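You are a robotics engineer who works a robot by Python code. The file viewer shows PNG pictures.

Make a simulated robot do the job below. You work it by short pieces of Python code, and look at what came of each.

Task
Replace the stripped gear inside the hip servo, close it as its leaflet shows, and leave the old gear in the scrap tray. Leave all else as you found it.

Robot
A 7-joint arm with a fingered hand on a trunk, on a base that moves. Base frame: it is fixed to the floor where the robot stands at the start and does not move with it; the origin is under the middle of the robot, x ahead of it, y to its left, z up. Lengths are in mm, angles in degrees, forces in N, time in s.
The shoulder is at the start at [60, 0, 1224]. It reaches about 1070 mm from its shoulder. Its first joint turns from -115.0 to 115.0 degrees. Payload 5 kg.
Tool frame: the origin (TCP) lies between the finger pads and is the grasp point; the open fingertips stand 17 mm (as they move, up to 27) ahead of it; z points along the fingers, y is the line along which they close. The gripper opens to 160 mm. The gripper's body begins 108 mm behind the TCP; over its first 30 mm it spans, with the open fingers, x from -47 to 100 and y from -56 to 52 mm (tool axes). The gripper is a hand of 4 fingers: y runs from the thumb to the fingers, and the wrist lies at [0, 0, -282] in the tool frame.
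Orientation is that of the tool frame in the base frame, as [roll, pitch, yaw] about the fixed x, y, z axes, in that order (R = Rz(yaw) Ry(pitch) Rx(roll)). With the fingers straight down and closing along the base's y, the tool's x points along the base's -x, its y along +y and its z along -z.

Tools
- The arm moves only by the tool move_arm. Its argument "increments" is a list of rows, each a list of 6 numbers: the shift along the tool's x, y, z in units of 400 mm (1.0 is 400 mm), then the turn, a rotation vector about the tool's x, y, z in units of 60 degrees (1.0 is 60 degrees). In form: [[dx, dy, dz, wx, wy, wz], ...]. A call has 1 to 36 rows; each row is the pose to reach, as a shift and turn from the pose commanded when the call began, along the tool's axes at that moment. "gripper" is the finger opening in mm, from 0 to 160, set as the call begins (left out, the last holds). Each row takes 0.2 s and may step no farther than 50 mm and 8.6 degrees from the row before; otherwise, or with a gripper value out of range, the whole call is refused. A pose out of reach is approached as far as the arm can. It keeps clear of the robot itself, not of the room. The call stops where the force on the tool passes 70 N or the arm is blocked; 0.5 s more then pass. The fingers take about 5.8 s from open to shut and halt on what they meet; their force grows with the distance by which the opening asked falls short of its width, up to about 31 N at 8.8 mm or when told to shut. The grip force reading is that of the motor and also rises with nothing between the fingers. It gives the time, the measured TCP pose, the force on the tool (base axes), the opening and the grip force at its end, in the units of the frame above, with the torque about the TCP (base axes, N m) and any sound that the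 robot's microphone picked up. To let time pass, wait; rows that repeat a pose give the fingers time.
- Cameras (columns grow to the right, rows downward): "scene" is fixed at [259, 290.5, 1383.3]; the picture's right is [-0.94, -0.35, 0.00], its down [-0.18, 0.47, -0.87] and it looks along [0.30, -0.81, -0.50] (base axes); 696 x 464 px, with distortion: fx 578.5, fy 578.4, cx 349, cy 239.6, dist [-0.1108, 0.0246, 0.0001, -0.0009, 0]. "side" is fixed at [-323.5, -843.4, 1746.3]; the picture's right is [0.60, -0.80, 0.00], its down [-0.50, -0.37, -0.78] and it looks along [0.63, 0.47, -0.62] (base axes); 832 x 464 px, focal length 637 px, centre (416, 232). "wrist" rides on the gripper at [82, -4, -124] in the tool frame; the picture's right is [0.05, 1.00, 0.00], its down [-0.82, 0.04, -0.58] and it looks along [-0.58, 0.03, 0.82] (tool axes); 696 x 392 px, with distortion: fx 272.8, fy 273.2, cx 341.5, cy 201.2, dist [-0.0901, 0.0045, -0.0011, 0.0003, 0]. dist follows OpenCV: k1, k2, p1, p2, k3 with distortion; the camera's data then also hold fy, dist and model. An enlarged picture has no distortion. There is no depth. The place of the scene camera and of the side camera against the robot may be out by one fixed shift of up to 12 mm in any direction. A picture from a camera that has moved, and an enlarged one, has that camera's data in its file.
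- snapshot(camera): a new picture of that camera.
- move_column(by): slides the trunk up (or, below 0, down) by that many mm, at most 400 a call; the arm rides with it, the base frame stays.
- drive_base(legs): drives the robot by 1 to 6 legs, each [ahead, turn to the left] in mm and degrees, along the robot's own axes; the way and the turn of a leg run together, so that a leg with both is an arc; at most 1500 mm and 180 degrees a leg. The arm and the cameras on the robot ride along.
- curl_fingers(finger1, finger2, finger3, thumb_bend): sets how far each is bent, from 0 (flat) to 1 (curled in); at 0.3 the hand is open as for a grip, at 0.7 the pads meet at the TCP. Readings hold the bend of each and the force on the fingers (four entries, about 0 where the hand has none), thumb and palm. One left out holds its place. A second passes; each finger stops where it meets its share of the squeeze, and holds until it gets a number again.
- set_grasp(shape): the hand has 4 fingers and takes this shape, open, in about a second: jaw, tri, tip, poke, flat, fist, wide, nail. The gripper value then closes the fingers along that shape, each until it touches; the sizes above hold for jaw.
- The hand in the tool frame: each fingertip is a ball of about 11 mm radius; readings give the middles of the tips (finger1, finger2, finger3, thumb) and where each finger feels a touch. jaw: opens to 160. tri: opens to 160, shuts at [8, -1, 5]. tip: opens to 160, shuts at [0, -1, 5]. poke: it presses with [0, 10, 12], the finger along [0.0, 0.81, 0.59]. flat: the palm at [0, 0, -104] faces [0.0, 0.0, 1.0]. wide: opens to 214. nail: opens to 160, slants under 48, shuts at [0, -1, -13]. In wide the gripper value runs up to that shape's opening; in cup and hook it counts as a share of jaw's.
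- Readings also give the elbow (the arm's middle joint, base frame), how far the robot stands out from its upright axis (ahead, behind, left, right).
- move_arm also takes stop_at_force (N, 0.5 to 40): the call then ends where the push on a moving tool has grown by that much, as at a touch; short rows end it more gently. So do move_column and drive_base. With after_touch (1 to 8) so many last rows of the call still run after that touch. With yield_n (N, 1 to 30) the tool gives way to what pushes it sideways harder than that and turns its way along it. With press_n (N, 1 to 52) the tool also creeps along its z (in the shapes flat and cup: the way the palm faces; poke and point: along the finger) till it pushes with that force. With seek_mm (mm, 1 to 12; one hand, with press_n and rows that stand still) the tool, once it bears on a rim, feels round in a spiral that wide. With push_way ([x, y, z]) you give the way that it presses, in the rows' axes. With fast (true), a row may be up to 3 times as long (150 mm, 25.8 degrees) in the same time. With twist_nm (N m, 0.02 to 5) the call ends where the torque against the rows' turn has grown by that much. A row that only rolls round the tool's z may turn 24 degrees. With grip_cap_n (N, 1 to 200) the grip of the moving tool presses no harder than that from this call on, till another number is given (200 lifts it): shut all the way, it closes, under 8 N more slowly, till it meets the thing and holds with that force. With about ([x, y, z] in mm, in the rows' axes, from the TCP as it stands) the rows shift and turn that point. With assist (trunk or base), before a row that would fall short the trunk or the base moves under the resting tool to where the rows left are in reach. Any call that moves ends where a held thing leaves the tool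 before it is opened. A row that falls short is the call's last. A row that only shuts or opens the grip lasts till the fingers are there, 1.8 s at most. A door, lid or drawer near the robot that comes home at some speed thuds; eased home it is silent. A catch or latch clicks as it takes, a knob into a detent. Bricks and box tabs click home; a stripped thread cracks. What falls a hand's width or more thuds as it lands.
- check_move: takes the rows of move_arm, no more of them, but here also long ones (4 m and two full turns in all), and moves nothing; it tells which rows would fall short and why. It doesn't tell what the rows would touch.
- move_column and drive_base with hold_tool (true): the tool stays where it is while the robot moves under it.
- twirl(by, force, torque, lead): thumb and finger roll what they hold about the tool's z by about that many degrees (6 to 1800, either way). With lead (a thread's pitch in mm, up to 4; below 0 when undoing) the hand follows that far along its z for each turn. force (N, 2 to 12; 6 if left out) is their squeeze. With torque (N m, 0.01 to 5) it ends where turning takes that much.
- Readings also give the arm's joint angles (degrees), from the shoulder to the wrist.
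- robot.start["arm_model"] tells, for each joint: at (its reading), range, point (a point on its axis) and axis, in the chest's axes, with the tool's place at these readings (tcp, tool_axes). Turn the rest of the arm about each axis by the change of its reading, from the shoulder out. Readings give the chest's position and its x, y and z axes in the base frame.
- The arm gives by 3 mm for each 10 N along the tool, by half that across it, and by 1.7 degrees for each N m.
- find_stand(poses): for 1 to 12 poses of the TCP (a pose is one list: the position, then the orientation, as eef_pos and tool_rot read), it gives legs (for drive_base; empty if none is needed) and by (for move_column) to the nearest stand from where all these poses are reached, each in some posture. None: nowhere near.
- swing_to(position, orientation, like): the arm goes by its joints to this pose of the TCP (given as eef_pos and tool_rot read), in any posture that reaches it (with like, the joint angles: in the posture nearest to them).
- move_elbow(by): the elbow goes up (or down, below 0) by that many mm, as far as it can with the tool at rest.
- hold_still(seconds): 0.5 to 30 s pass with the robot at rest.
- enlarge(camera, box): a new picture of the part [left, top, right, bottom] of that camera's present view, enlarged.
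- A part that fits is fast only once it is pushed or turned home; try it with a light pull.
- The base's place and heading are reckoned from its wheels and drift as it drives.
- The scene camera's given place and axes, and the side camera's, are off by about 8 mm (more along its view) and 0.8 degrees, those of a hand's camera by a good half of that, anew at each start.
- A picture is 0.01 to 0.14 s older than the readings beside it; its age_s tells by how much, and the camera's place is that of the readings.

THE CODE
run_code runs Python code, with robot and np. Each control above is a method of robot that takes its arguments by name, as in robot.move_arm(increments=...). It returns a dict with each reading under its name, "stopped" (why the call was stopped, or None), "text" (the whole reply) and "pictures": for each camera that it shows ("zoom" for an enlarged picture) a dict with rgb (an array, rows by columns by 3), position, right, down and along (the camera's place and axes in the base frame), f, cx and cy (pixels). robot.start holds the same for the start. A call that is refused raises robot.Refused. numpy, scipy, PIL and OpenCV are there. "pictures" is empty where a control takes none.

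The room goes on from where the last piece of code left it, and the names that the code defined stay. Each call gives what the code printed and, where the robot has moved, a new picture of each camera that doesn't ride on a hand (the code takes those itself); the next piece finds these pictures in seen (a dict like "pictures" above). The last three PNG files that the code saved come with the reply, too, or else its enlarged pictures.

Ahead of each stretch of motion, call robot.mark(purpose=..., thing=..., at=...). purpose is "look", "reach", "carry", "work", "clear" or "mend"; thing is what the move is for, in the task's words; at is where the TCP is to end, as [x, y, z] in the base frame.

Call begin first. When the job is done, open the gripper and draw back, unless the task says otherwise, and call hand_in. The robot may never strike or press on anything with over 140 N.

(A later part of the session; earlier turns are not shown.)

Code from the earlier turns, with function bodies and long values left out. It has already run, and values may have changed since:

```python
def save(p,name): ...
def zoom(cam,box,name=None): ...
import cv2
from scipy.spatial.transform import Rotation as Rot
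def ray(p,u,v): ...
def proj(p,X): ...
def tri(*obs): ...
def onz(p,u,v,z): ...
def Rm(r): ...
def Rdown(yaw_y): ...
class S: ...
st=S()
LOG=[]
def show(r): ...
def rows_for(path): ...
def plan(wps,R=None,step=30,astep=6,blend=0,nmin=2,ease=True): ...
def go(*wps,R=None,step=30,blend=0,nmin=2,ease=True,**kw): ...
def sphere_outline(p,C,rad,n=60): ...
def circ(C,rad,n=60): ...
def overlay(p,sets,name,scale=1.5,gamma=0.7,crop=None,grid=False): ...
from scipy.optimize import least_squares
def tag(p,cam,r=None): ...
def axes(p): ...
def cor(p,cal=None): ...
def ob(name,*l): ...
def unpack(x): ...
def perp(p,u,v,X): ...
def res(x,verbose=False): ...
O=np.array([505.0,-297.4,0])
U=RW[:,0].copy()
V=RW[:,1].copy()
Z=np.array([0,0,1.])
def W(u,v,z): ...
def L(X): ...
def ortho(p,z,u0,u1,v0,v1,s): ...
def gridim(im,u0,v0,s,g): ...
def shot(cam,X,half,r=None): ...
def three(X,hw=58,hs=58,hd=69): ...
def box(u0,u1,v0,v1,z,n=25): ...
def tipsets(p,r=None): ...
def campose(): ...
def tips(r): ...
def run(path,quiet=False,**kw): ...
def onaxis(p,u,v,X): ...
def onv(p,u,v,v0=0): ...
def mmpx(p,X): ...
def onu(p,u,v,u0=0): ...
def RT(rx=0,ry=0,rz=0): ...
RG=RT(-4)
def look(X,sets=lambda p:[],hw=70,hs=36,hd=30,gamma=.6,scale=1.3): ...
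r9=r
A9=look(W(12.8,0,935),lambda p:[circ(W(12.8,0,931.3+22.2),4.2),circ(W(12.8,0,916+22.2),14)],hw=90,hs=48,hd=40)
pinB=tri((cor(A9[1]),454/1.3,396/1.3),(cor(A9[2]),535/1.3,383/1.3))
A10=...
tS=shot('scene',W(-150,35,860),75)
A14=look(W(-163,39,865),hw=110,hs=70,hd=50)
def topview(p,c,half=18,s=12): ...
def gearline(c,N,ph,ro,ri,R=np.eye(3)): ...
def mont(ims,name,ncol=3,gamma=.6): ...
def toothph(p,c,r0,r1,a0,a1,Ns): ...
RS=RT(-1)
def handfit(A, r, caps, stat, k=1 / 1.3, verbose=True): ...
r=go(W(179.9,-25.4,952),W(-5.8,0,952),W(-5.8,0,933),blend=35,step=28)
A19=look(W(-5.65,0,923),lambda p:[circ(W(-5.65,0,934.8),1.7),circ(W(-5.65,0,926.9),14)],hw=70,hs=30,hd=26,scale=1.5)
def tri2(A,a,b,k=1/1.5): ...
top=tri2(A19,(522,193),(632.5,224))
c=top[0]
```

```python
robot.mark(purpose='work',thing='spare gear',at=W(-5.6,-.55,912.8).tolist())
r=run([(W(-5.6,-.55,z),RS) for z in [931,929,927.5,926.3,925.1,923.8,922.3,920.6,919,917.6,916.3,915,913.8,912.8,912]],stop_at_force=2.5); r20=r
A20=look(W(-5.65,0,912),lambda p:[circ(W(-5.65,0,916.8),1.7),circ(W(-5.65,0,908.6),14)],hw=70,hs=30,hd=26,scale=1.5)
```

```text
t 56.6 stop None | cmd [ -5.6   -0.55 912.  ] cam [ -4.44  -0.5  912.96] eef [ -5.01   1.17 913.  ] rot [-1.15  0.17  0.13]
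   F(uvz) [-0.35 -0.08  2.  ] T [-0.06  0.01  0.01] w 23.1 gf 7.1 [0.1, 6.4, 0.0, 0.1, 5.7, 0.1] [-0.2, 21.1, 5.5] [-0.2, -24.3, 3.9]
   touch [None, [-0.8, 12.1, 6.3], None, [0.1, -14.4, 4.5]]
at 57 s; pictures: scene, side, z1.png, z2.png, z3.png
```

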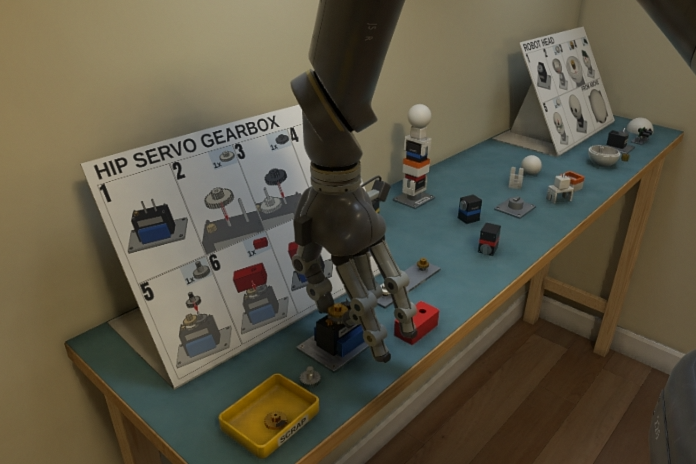

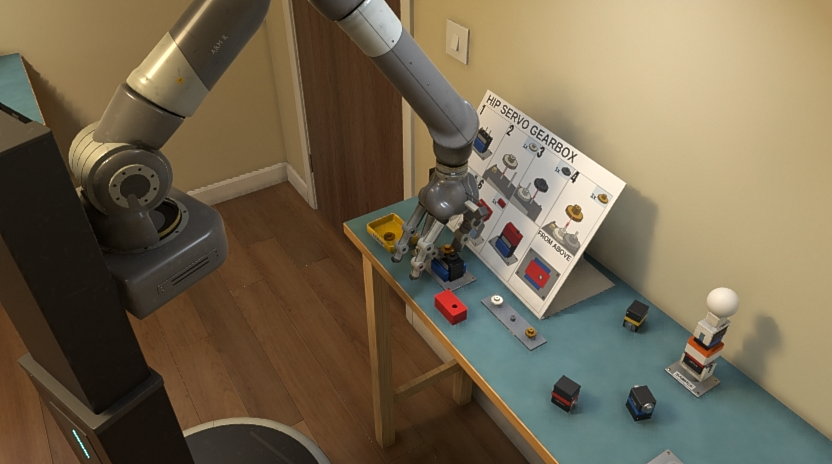

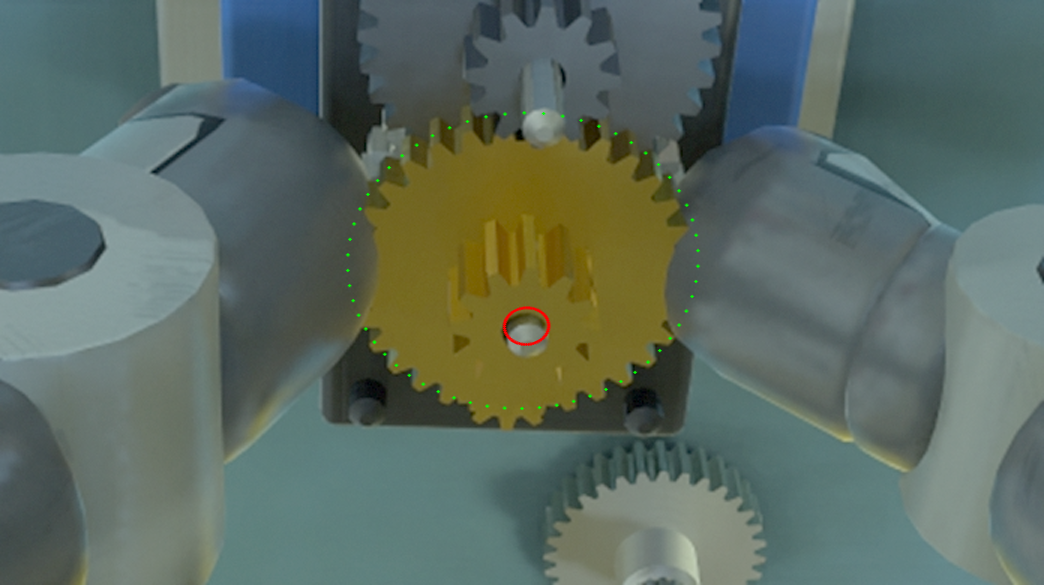

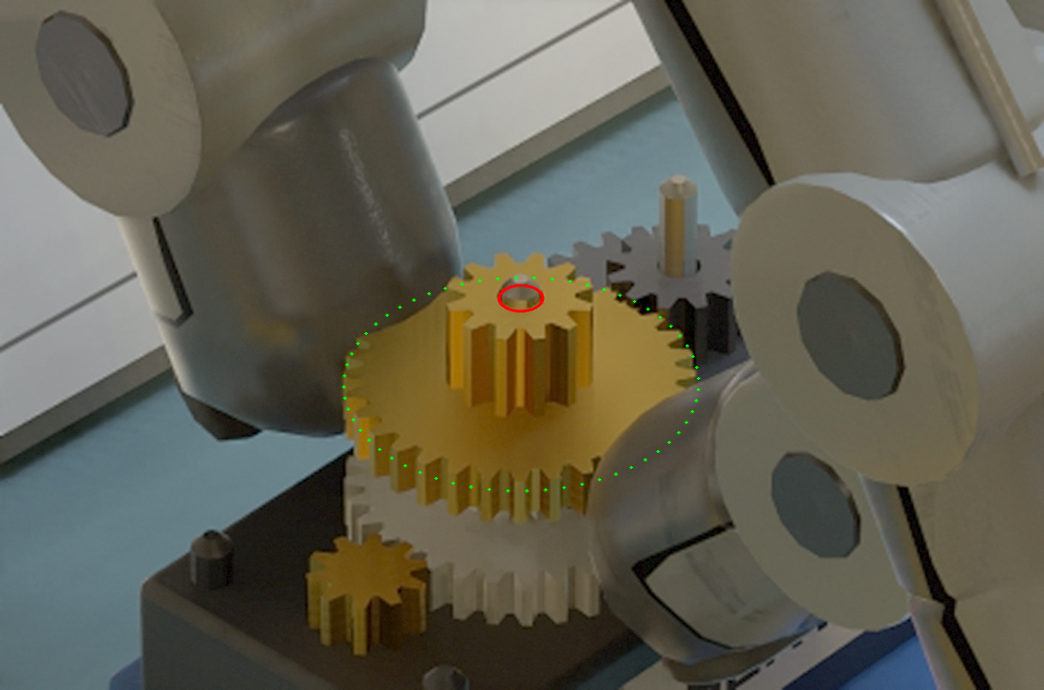

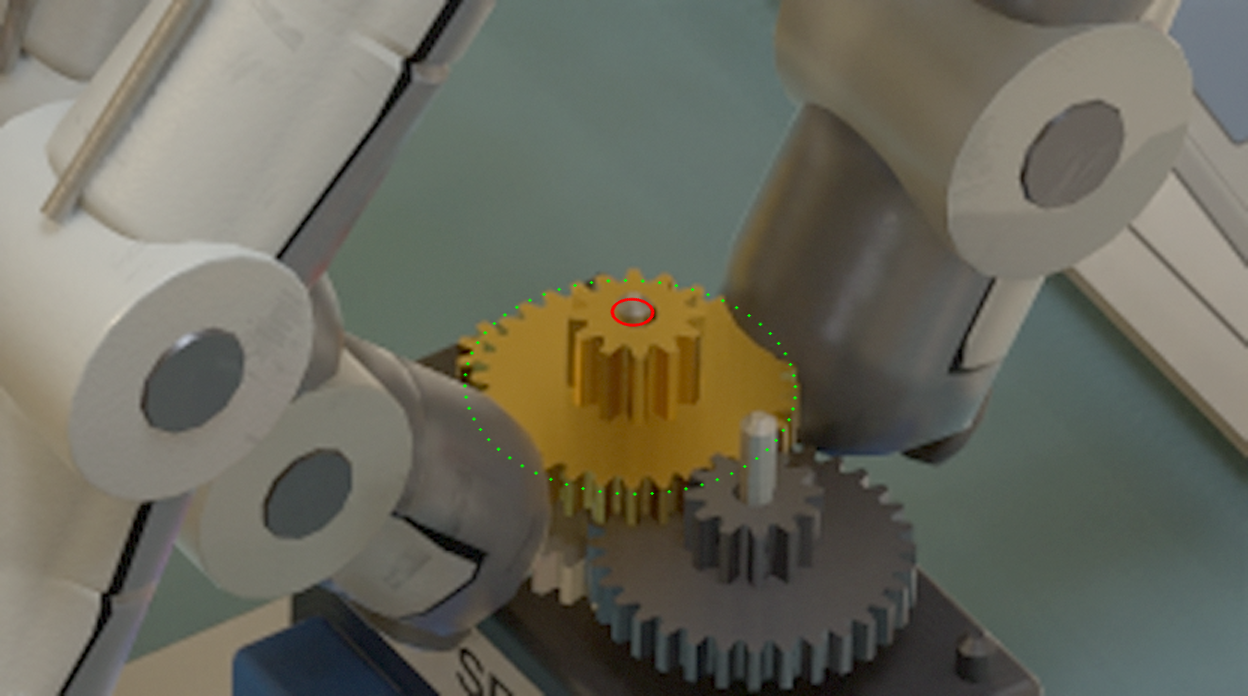

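```python
og=tri((cor(tS),643/1.3,72/1.3),(cor(A14[2]),818/1.3,467/1.3));OG=L(og[0]);print('output gear top',OG,og[1])
robot.mark(purpose='clear',thing='spare gear',at=W(-5.6,-.55,946).tolist())
r=run([(st.p.copy(),RS)]+plan([W(-5.6,-.55,946)],step=14),gripper=34)
A21=look(W(-5.65,0,912),lambda p:[circ(W(-5.65,0,916.8),1.7),circ(W(-5.65,0,908.6),14)],hw=70,hs=30,hd=26,scale=1.5)
import shutil; shutil.copy('z2.png','seat.png')
robot.mark(purpose='reach',thing='output gear',at=W(OG[0],OG[1]-.5,874.7).tolist())
r=go(W(OG[0],OG[1]-.5,948),W(OG[0],OG[1]-.5,879),R=RG,blend=35,step=22,gripper=16); r22=r
A22=look(W(OG[0],OG[1],865),lambda p:[circ(W(*OG),4.2)],hw=100,hs=48,hd=40)
```

```text
output gear top [-82.38  22.49 869.  ] [0.1255686717249802, 0.12556867172495093]
t 58.7 stop None | cmd [ -5.6   -0.55 946.  ] cam [ -5.2   -1.15 945.4 ] eef [ -4.39   0.83 946.3 ] rot [-1.08  0.21  0.11]
   F(uvz) [ 0.88 -0.77  0.4 ] T [-0.03  0.   -0.01] w 34.4 gf 0.1 [0.0, 0.0, 0.0, 0.0, 0.0, 0.0] [-0.1, 26.9, 5.8] [0.3, -29.4, 4.3]
t 61.0 stop None | cmd [-82.38  21.99 879.  ] cam [-83.03  20.29 879.86] eef [-83.2  22.4 879. ] rot [-4.03  0.24  0.11]
   F(uvz) [-0.66 -0.6   0.1 ] T [-0.03  0.   -0.01] w 16.4 gf 0.1 [0.0, 0.0, 0.1, 0.0, 0.0, 0.1] [-0.5, 19.2, 6.8] [0.0, -19.3, 3.7]
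at 61 s; pictures: scene, side, z1.png, z2.png, z3.png
```

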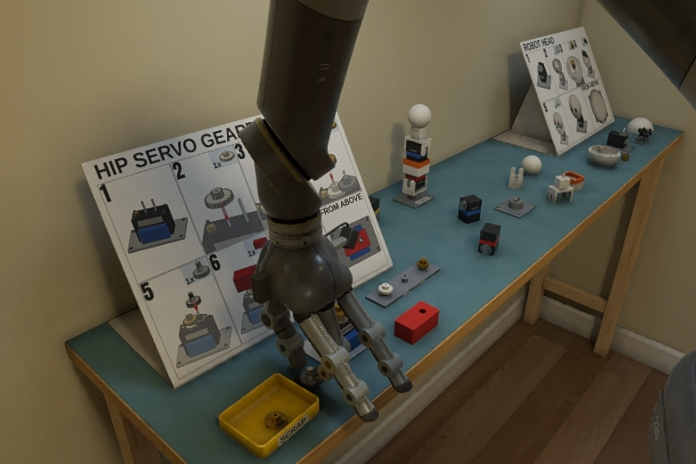

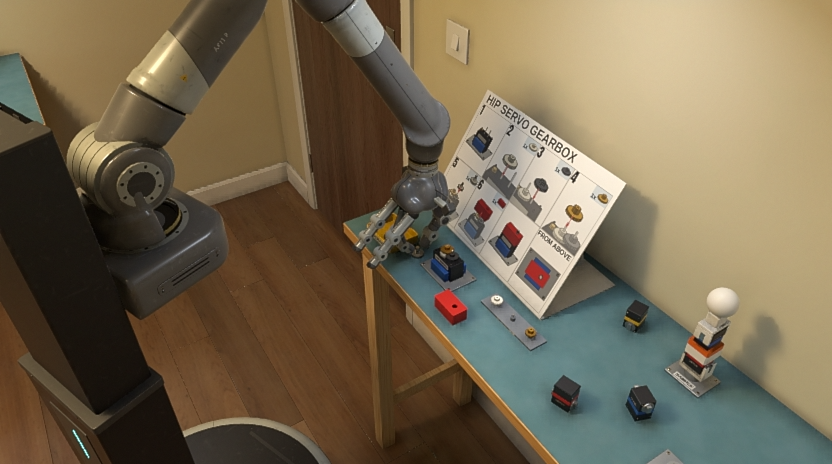

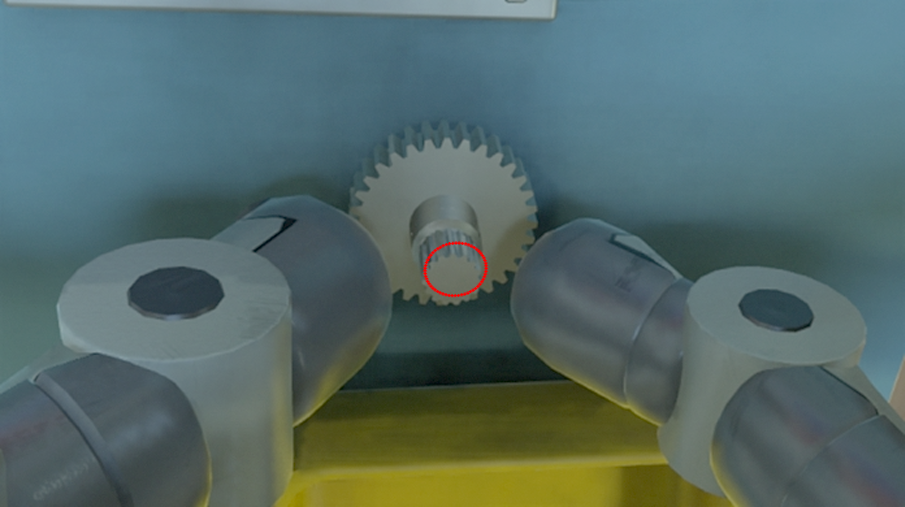

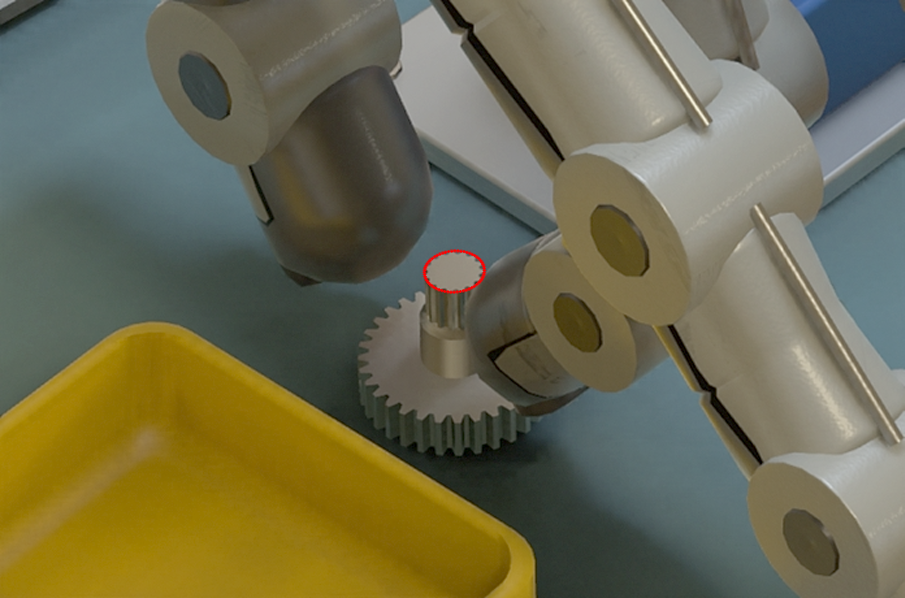

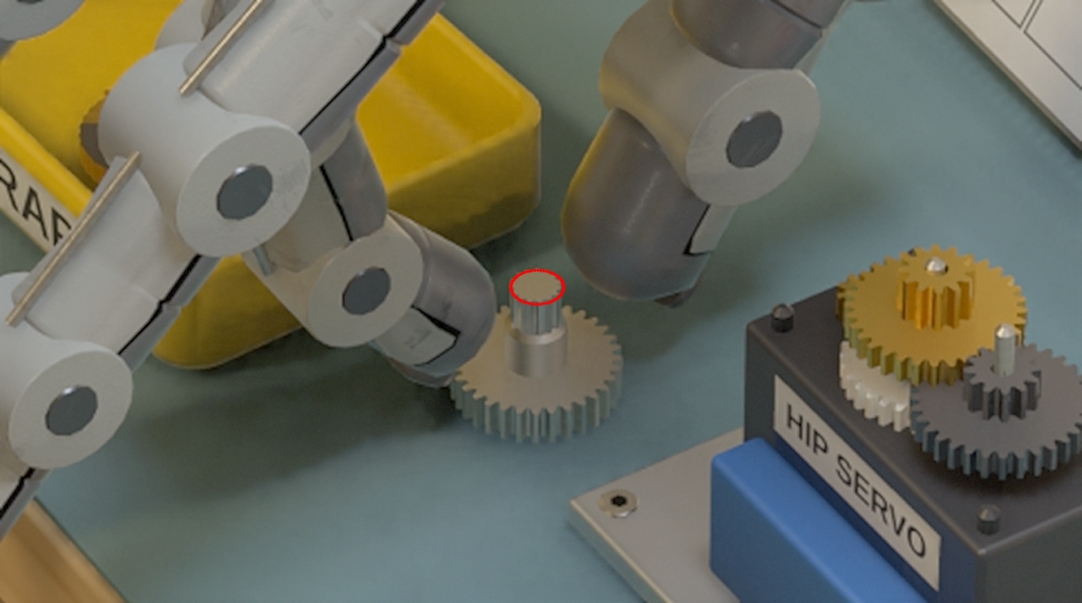

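```python
t=handfit(A22,r22,{'f':[(776,308),(577,322),(366,291)],'t':[(176,291),(204,86),(753,139)]},[(W(*OG),451,277)])
r10=[q for q in LOG if q['stopped']][-1]
t10=handfit(A10,r10,{'f':[(811,300),(566,318),(393,285)],'t':[(185,285),(224,98),(747,141)]},[])
t9=handfit(A9,r9,{'f':[(779,336),(574,220),(411,241)],'t':[(227,322),(255,59),(756,101)]},[])
```

```text
delta [-0.95  0.75 -2.98] tcp [-83.98  21.03 876.88] cmd [-82.38  21.99 879.  ] knuckles [ 38.67 -10.73 -31.19 -17.25] 
res [ 0.07  0.29  0.09  0.    0.25  0.22 -0.31  0.32  0.4   0.08  0.06  0.15
  0.17 -0.52]
balls [[-84.49  40.66 871.44]
 [-83.92   2.04 871.83]]
delta [-1.8  0.5 -2.4] tcp [-82.57  20.6  872.66] cmd [-80.77  20.1  875.06] knuckles [ 33.1   -9.3  -25.14 -15.96] 
res [ 0.18 -0.06 -0.28 -0.16 -0.06  0.17 -0.17 -0.04  0.17  0.   -0.08 -0.03]
balls [[-82.47  33.5  865.85]
 [-82.89   7.09 866.6 ]]
delta [ 0.84 -1.4  -1.75] tcp [ 13.6   -1.72 955.82] cmd [ 12.8  -1.6 958. ] knuckles [ 33.12  -9.67 -25.04 -15.93] 
res [ 0.07  0.03 -0.02  0.08  0.08 -0.03 -0.07 -0.08  0.2   0.15  0.08 -0.21]
balls [[ 13.28  11.45 949.06]
 [ 13.35 -15.26 949.83]]
at 61 s; pictures: none, as the robot has not moved
```

```python
r=go(st.p+1.5*U+0.5*V-4.4*Z,nmin=2); r23=r
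A23=look(W(OG[0],OG[1],865),lambda p:[circ(W(*OG),4.2)],hw=100,hs=48,hd=40)
```

```text
t 61.8 stop None | cmd [-80.88  22.49 874.6 ] cam [-80.64  21.97 874.56] eef [-79.36  23.18 874.1 ] rot [-4.08  0.17  0.11]
   F(uvz) [ 0.09 -0.04  0.6 ] T [-0.02  0.01 -0.04] w 16.4 gf 0.1 [0.0, 0.1, 0.0, 0.0, 0.1, 0.0] [-0.5, 19.2, 6.8] [0.0, -19.3, 3.7]
at 62 s; pictures: scene, side, z1.png, z2.png, z3.png
```

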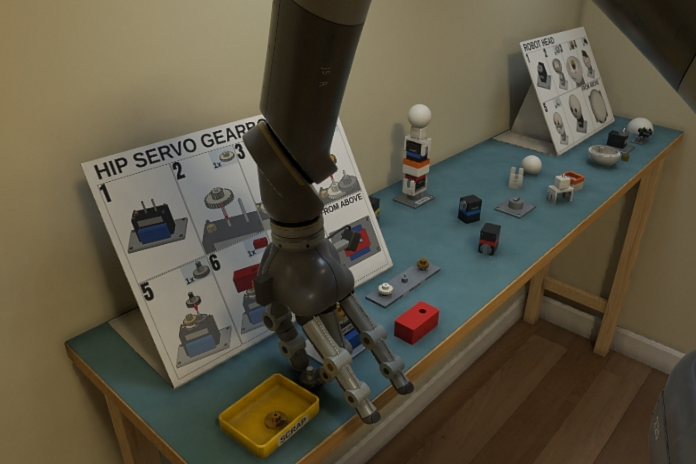

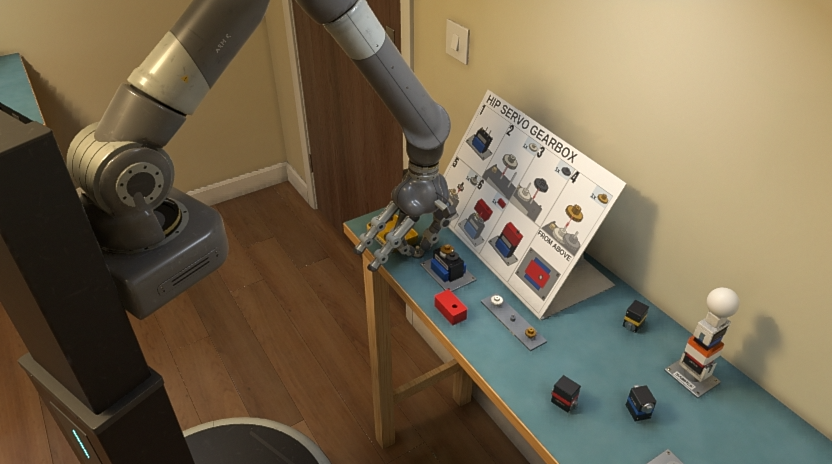

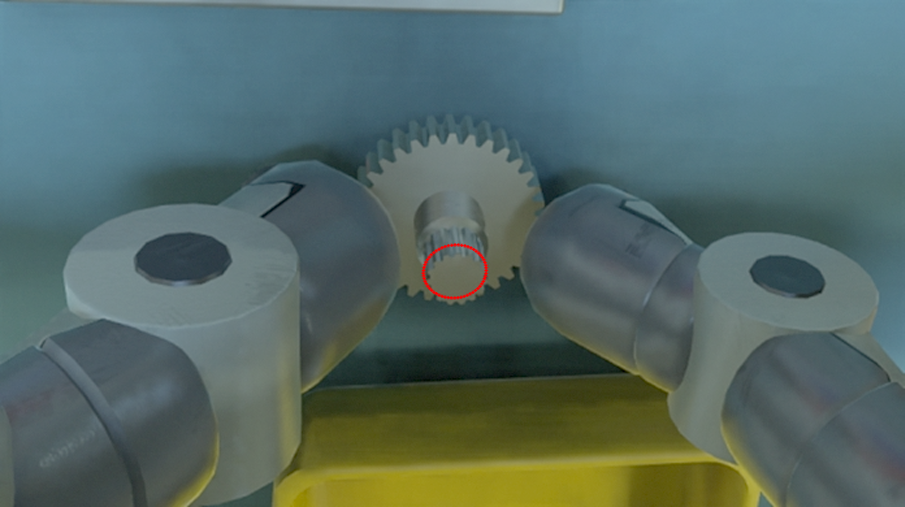

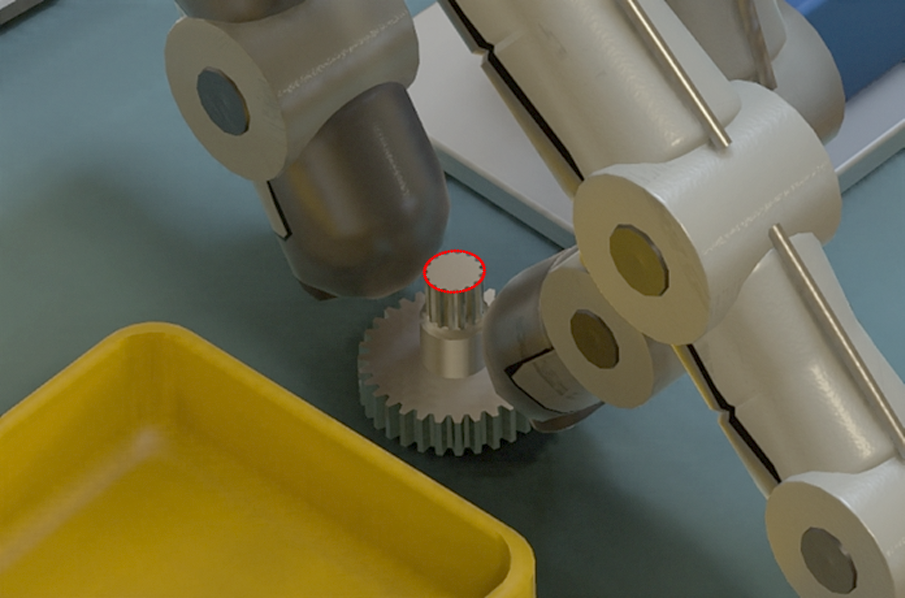

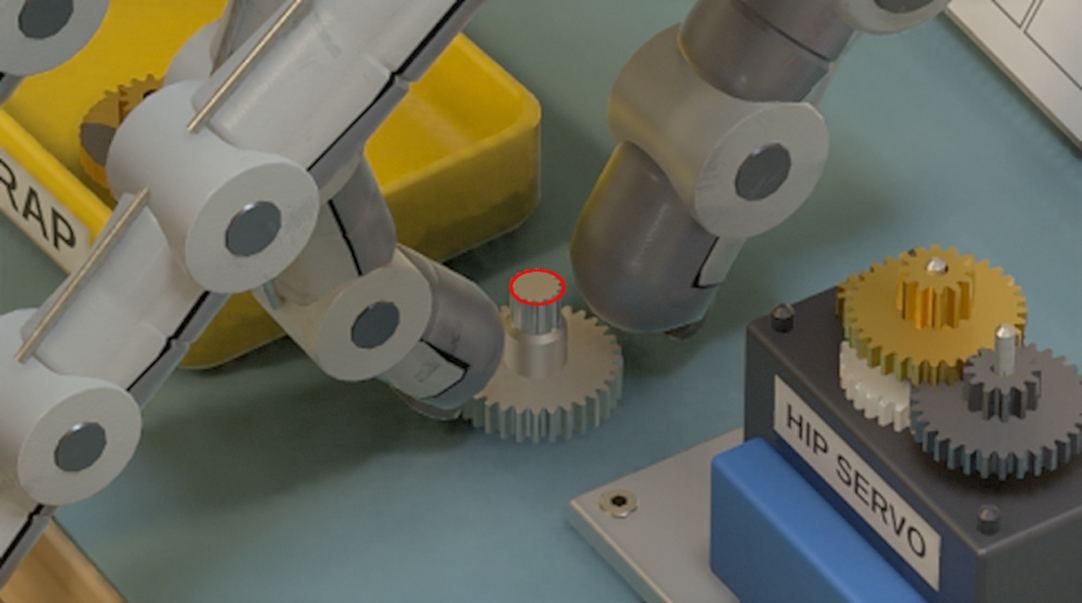

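```python
t=handfit(A23,r23,{'f':[(787,276),(595,339),(375,324)],'t':[(183,257),(223,101),(762,172)]},[(W(*OG),457,276)])
```

```text
delta [-0.53 -0.38 -1.75] tcp [-81.17  21.6  872.82] cmd [-80.88  22.49 874.6 ] knuckles [ 38.56 -10.39 -31.4  -16.92] 
res [-0.   -0.05  0.07 -0.19  0.01  0.14 -0.42  0.2   0.31  0.18 -0.16 -0.01
  0.28 -0.19]
balls [[-81.69  41.23 867.4 ]
 [-81.12   2.61 867.75]]
at 62 s; pictures: none, as the robot has not moved
```

```python
tgt=st.p-0.7*U-0.3*Z
r=run([(tgt,RG)]*4,gripper=0,grip_cap_n=7); r24=r
A24=look(W(OG[0],OG[1],865),lambda p:[circ(W(*OG),4.2),circ(W(OG[0],OG[1],853.7),14)],hw=100,hs=48,hd=40)
```

```text
t 63.7 stop None | cmd [-81.58  22.49 874.3 ] cam [-81.39  21.32 874.64] eef [-79.87  23.27 873.6 ] rot [-3.99  0.18  0.26]
   F(uvz) [-0.17 -0.15  0.  ] T [ 0.   -0.02  0.01] w 2.5 gf 2.8 [0.1, 3.6, 0.0, 0.1, 3.5, 0.0] [-0.1, 11.8, 6.7] [0.1, -15.1, 4.5]
   mean force [0.2, -0.12, -0.19]
   touch [None, [-0.6, 2.6, 5.7], None, [-0.5, -5.3, 6.5]]
at 64 s; pictures: scene, side, z1.png, z2.png, z3.png
```

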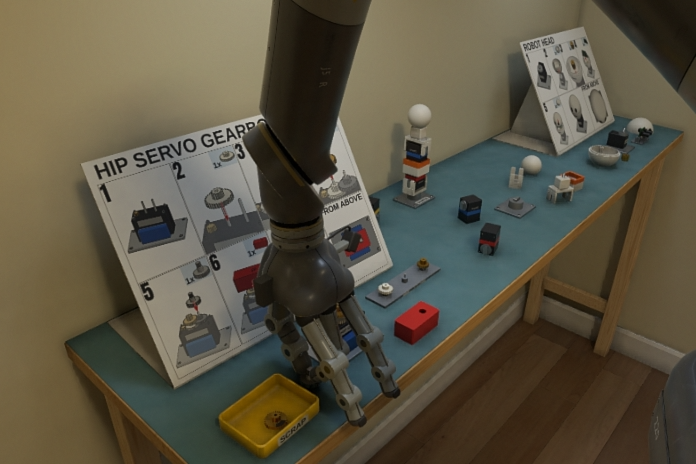

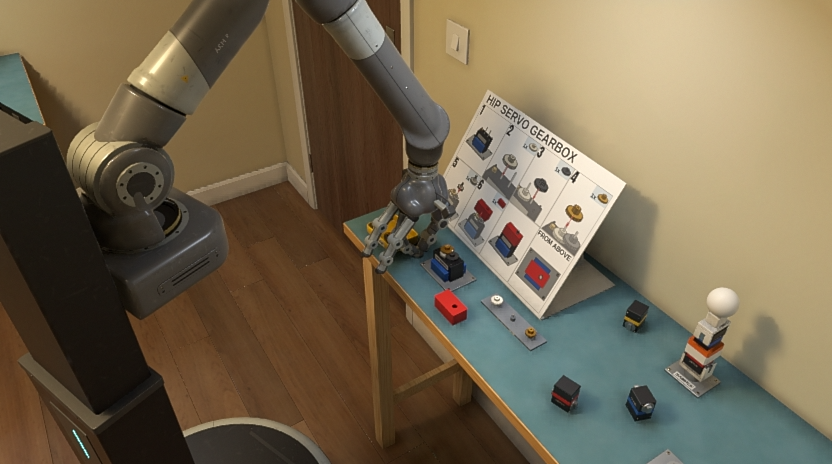

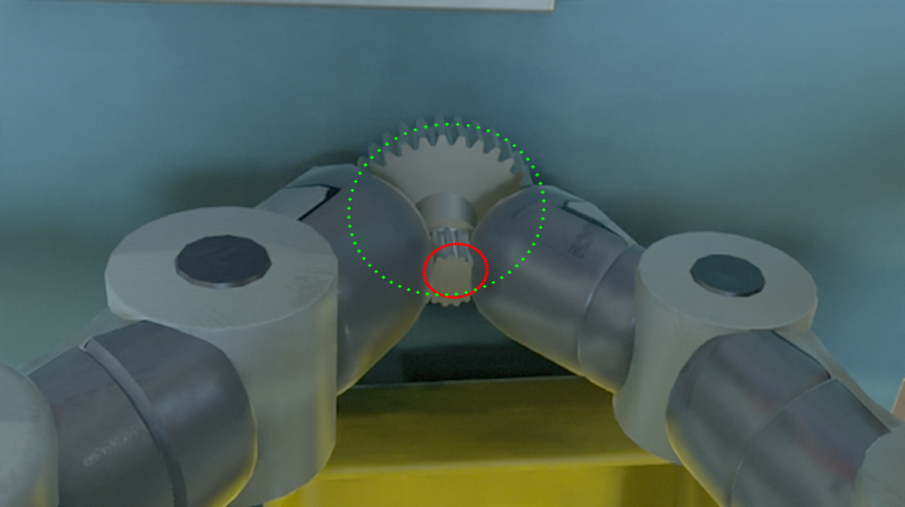

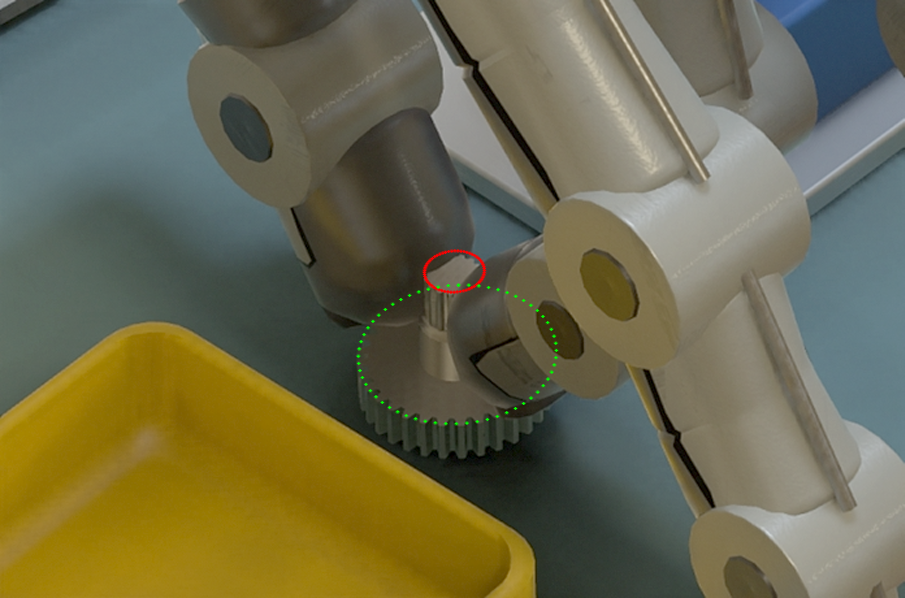

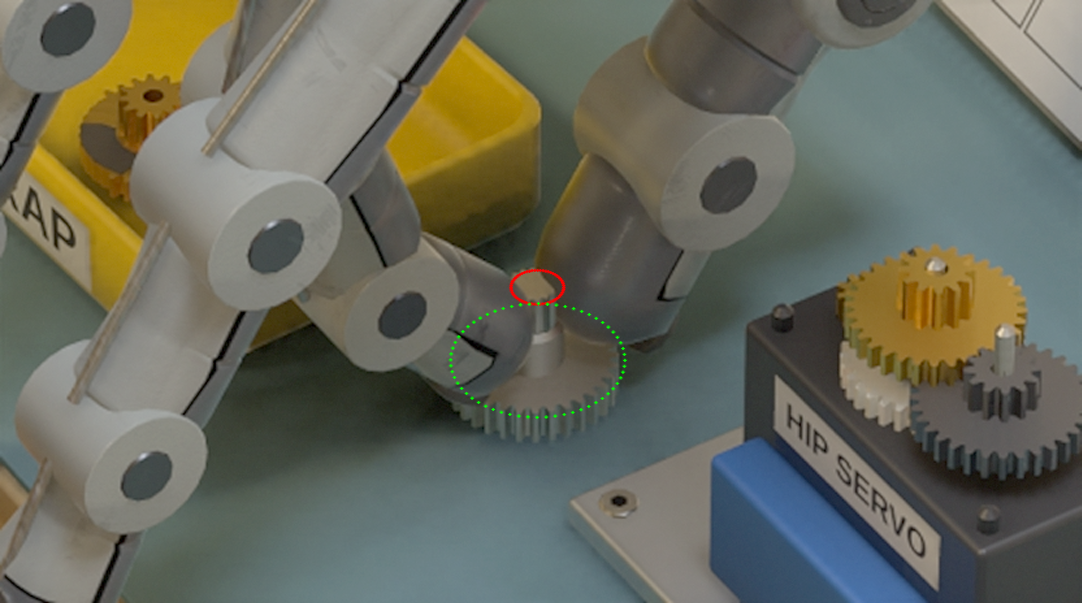

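```python
robot.mark(purpose='carry',thing='output gear',at=W(12.9,-.3,949.5).tolist())
c=L(st.p)
r=go(W(c[0],c[1],962),W(12.9,-.3,962),W(12.9,-.3,949.5),blend=28,step=18); r25=r
A25=look(W(12.6,0,928),lambda p:[circ(W(12.6,0,944.3),4.2),circ(W(12.6,0,929),13.9),circ(W(12.6,0,923),13.9)],hw=70,hs=30,hd=26,scale=1.5)
```

```text
t 66.9 stop None | cmd [ 12.9  -0.3 949.5] cam [ 14.57  -1.74 949.27] eef [ 14.29   0.4  948.7 ] rot [-4.03  0.31  0.05]
   F(uvz) [ 0.27 -0.42 -0.1 ] T [-0.   -0.01  0.03] w 2.5 gf 3.0 [0.0, 3.5, 0.0, 0.1, 3.5, 0.0] [-0.1, 11.8, 6.7] [0.1, -15.1, 4.5]
   touch [None, [-0.8, 3.8, 5.6], None, [-1.1, -4.8, 6.1]]
at 67 s; pictures: scene, side, z1.png, z2.png, z3.png
```

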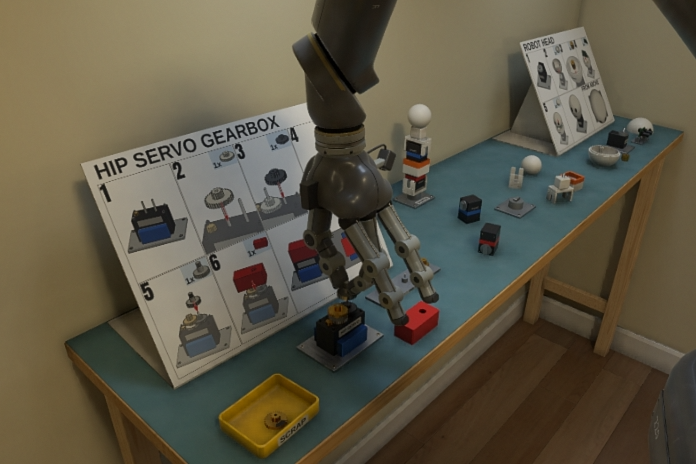

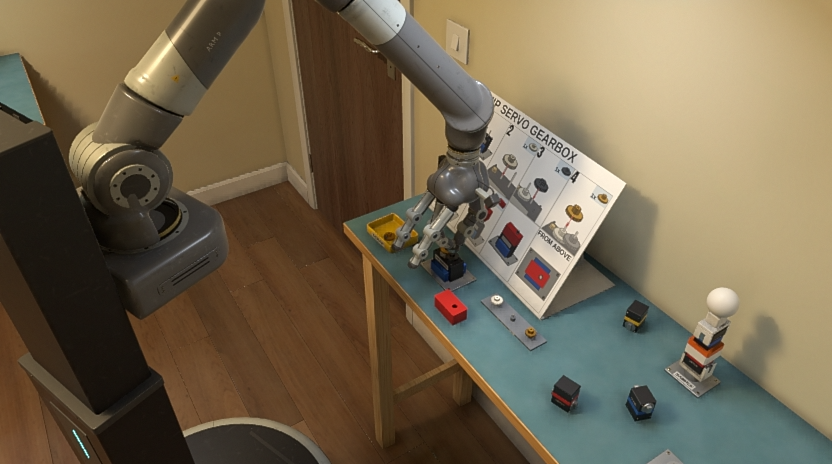

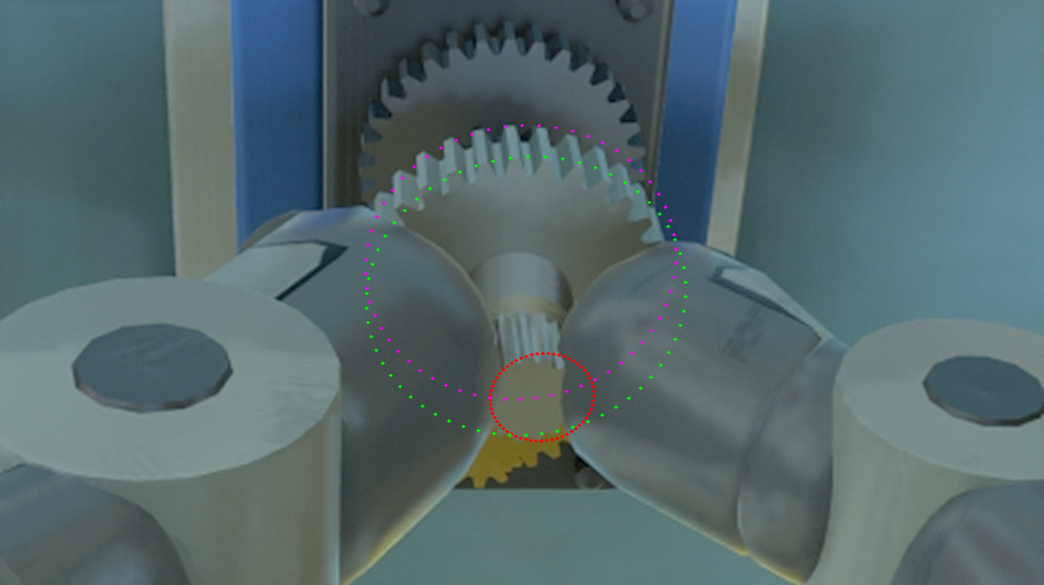

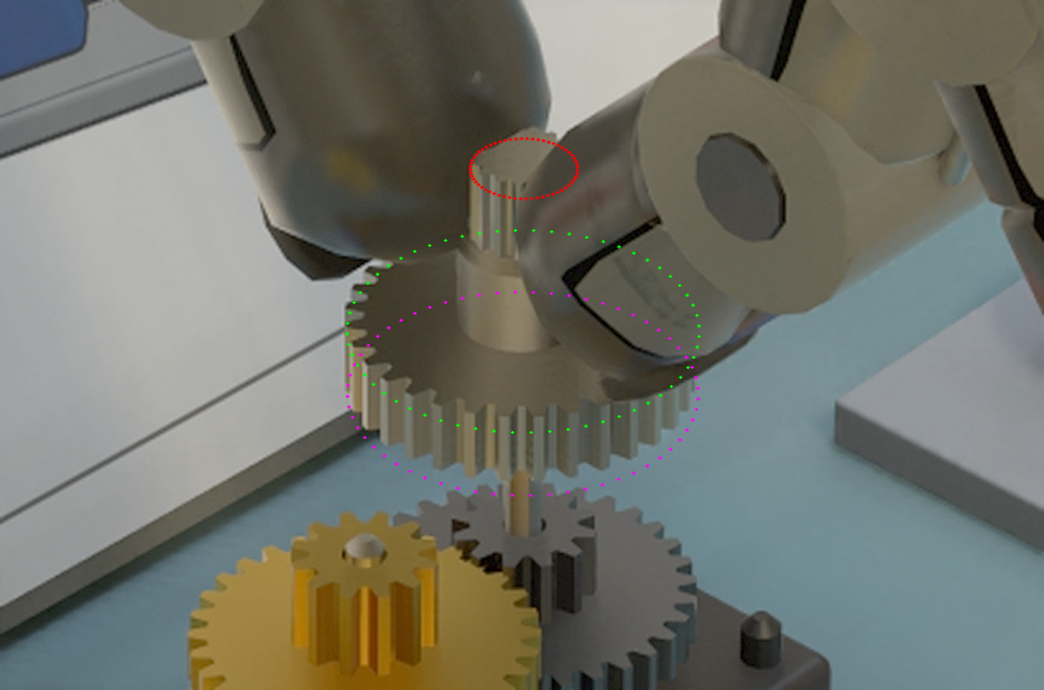

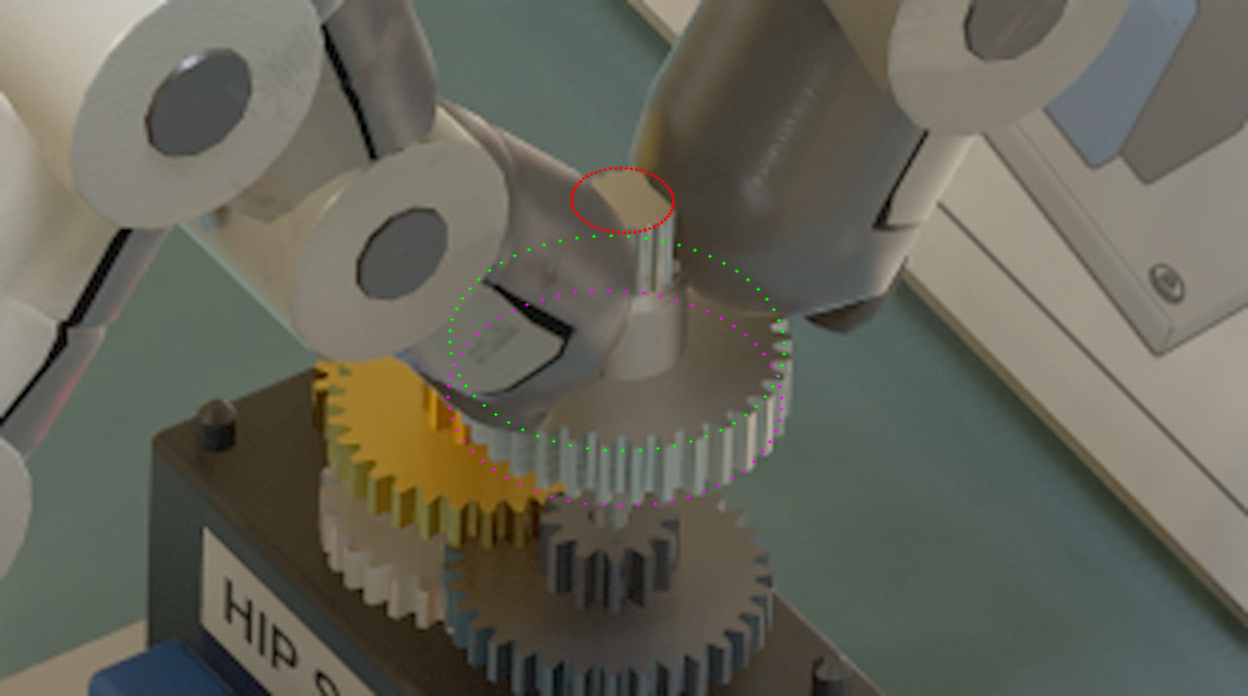

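```python
def gearfit(A,obs,x0,k=1/1.5):
    # obs: (cam index, height above gear bottom, radius, u, v)
    def ring(x,h,rad,n=720):
        t=np.linspace(0,2*np.pi,n);q=np.stack([rad*np.cos(t),rad*np.sin(t),h+0*t],1)
        ax=np.radians(x[3:5]);Rr=Rot.from_rotvec([-ax[1],ax[0],0]).as_matrix()
        q=q@Rr.T+x[:3];return O+q@np.stack([U,V,Z])
    def f(x):
        out=[]
        for i,h,rad,u,v in obs:
            p=cor(A[i]);m=proj(p,ring(x,h,rad));pt=np.array([(u+.5)*k-.5,(v+.5)*k-.5])
            j=np.argmin(np.linalg.norm(m[:-1]-pt,axis=1));tg=m[j+1]-m[j];tg/=np.linalg.norm(tg)
            out.append(((pt-m[j])@[tg[1],-tg[0]])*mmpx(A[i],W(*x[:3])))
        return np.array(out)
    s=least_squares(f,np.array(x0,float),diff_step=None);print('bottom centre',s.x[:3],'lean(u,v) deg',s.x[3:],'res',s.fun)
    return s.x,ring
obs=[(1,0,13.85,*q) for q in [(357,411),(370,428),(389,444),(412,458),(440,469),(470,476),(503,480),(537,480),(568,475),(600,469),(628,458),(653,444),(674,428)]]
obs+=[(1,6,13.85,*q) for q in [(346,309),(346,329),(352,289),(367,367),(411,395),(470,413),(537,416)]]
obs+=[(2,0,13.85,*q) for q in [(789,412),(779,433),(765,452),(746,468),(722,483),(696,493),(667,501),(636,504),(606,503),(577,498)]]
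obs+=[(2,6,13.85,*q) for q in [(792,341),(791,360),(788,321),(768,398),(724,428),(668,445),(607,448)]]
obs+=[(1,21.3,4.2,*q) for q in [(470,160),(534,129),(490,187),(508,192)]]+[(2,21.3,4.2,*q) for q in [(625,169),(600,175),(645,232),(675,212)]]
gx,ring=gearfit(A25,obs,[12.9,-.5,923.4,0,0])
for p,n in zip(A25[1:],('z2.png','z3.png')):
    overlay(cor(p),[ring(gx,21.3,4.2,40),ring(gx,6,13.85,80),ring(gx,0,13.85,80),ring(gx,6,5.1,40),np.array([W(12.5,0,z) for z in np.arange(909,919,1.)])],n,scale=2.2,gamma=.6,crop=(180,60,600,420))
print('pinB',tri2(A20,(678.5,178),(759,414)),tri2(A20,(677,265),(756,494)))
```

```text
bottom centre [ 13.09  -0.64 923.55] lean(u,v) deg [0.55 0.18] res [-0.18 -0.18 -0.17 -0.1  -0.08 -0.11 -0.12 -0.16 -0.31 -0.24 -0.3  -0.31
 -0.19  0.07  0.11  0.11  0.12 -0.04 -0.09 -0.22 -0.01 -0.18 -0.17 -0.17
 -0.05 -0.01  0.14  0.18  0.19  0.16 -0.12 -0.03 -0.15 -0.12 -0.09  0.02
  0.19  0.08 -0.17  0.61  0.6  -0.39 -0.29  0.25 -0.26]
pinB (array([ 12.79,  -0.09, 918.64]), 0.03) (array([ 12.84,  -0.15, 909.96]), 0.09)
at 67 s; pictures: z2.png, z3.png
```

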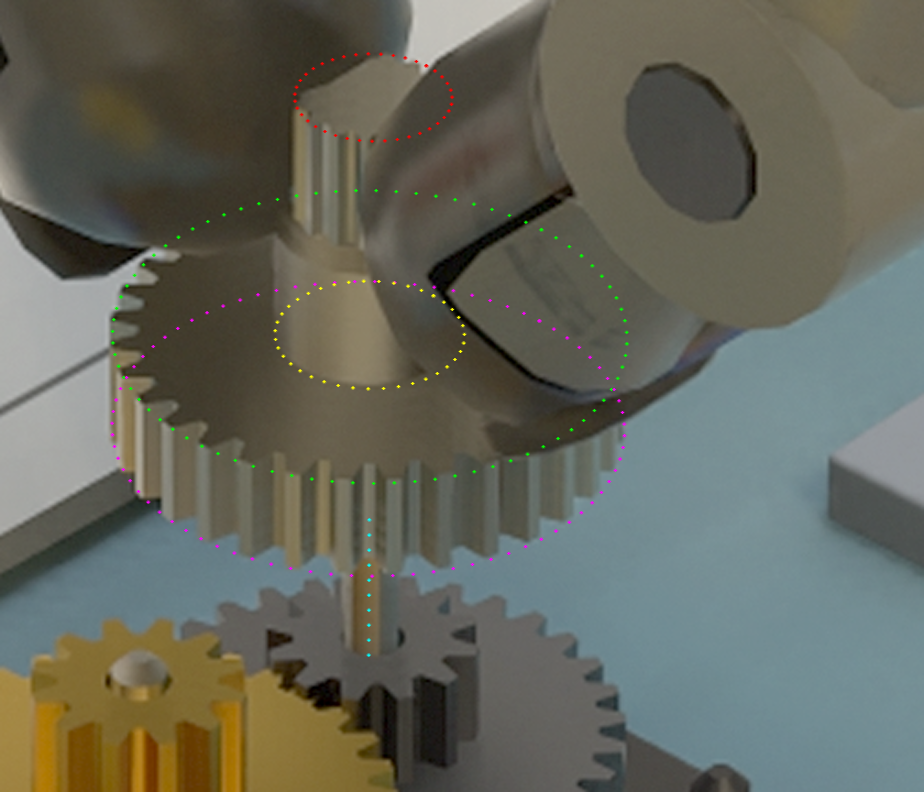

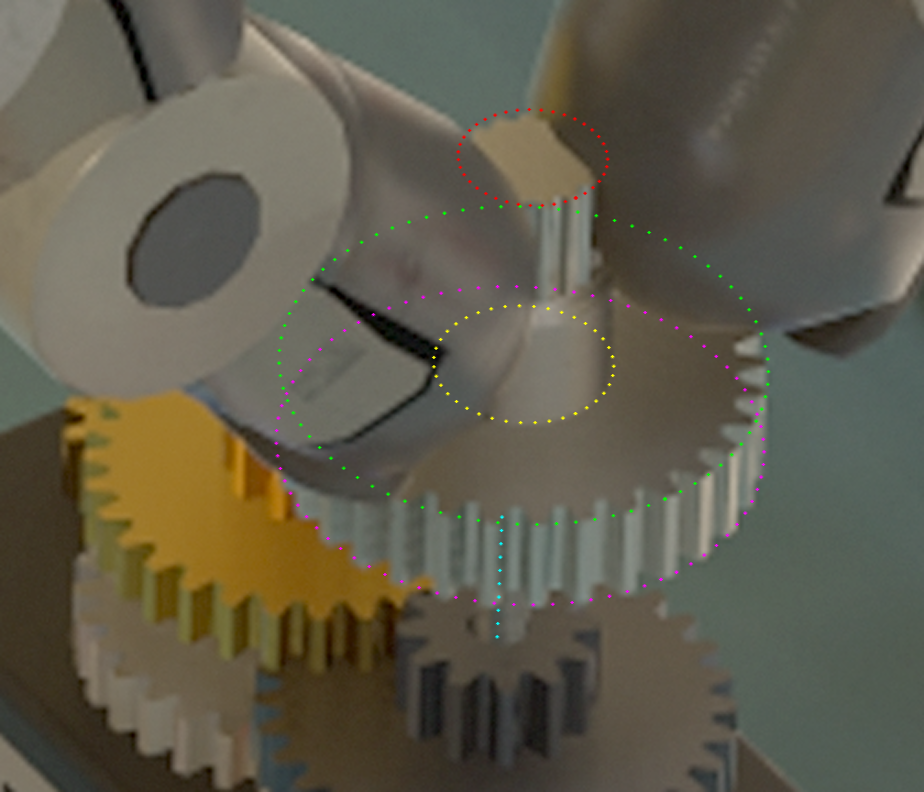

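```python
robot.mark(purpose='work',thing='output gear',at=W(12.9,0,935.8).tolist())
r=go(W(12.9,0.05,945.6),nmin=2); r26=r
A26=look(W(12.6,0,928),lambda p:[circ(W(12.75,-.1,941),4.2),circ(W(12.75,-.1,925.7),13.85),circ(W(12.75,-.1,919.7),13.85)],hw=70,hs=30,hd=26,scale=1.5)
def shift(pa,pb,X,half):
    u,v=proj(cor(pa),X)[0].round().astype(int)
    T=pa['rgb'][v-half[1]:v+half[1],u-half[0]:u+half[0]]
    m=cv2.matchTemplate(pb['rgb'],T,cv2.TM_CCOEFF_NORMED);_,q,_,(x,y)=cv2.minMaxLoc(m)
    uv=proj(cor(pa),X)[0]+[x-(u-half[0]),y-(v-half[1])];return (cor(pb),*uv),q
X=W(gx[0],gx[1],gx[2]+6)
a,qa=shift(A25[1],A26[1],X,(95,65));b,qb=shift(A25[2],A26[2],X,(95,65));Y,e=tri(a,b);print(L(Y)-[0,0,6],e,qa,qb)
```

```text
t 67.8 stop None | cmd [ 12.9    0.05 945.6 ] cam [ 13.3    0.22 945.71] eef [ 13.09   1.19 945.7 ] rot [-4.01  0.21  0.05]
   F(uvz) [-0.22 -0.56  0.8 ] T [ 0.   -0.02  0.  ] w 2.5 gf 2.9 [0.0, 3.5, 0.1, 0.1, 3.6, 0.0] [-0.1, 11.8, 6.7] [0.1, -15.1, 4.5]
   touch [None, [-0.6, 3.2, 6.2], None, [-1.1, -4.8, 6.0]]
[ 12.55   0.33 918.88] [0.2107942320515113, 0.21079423205169656] 0.977543830871582 0.9822009801864624
at 68 s; pictures: scene, side, z1.png, z2.png, z3.png
```

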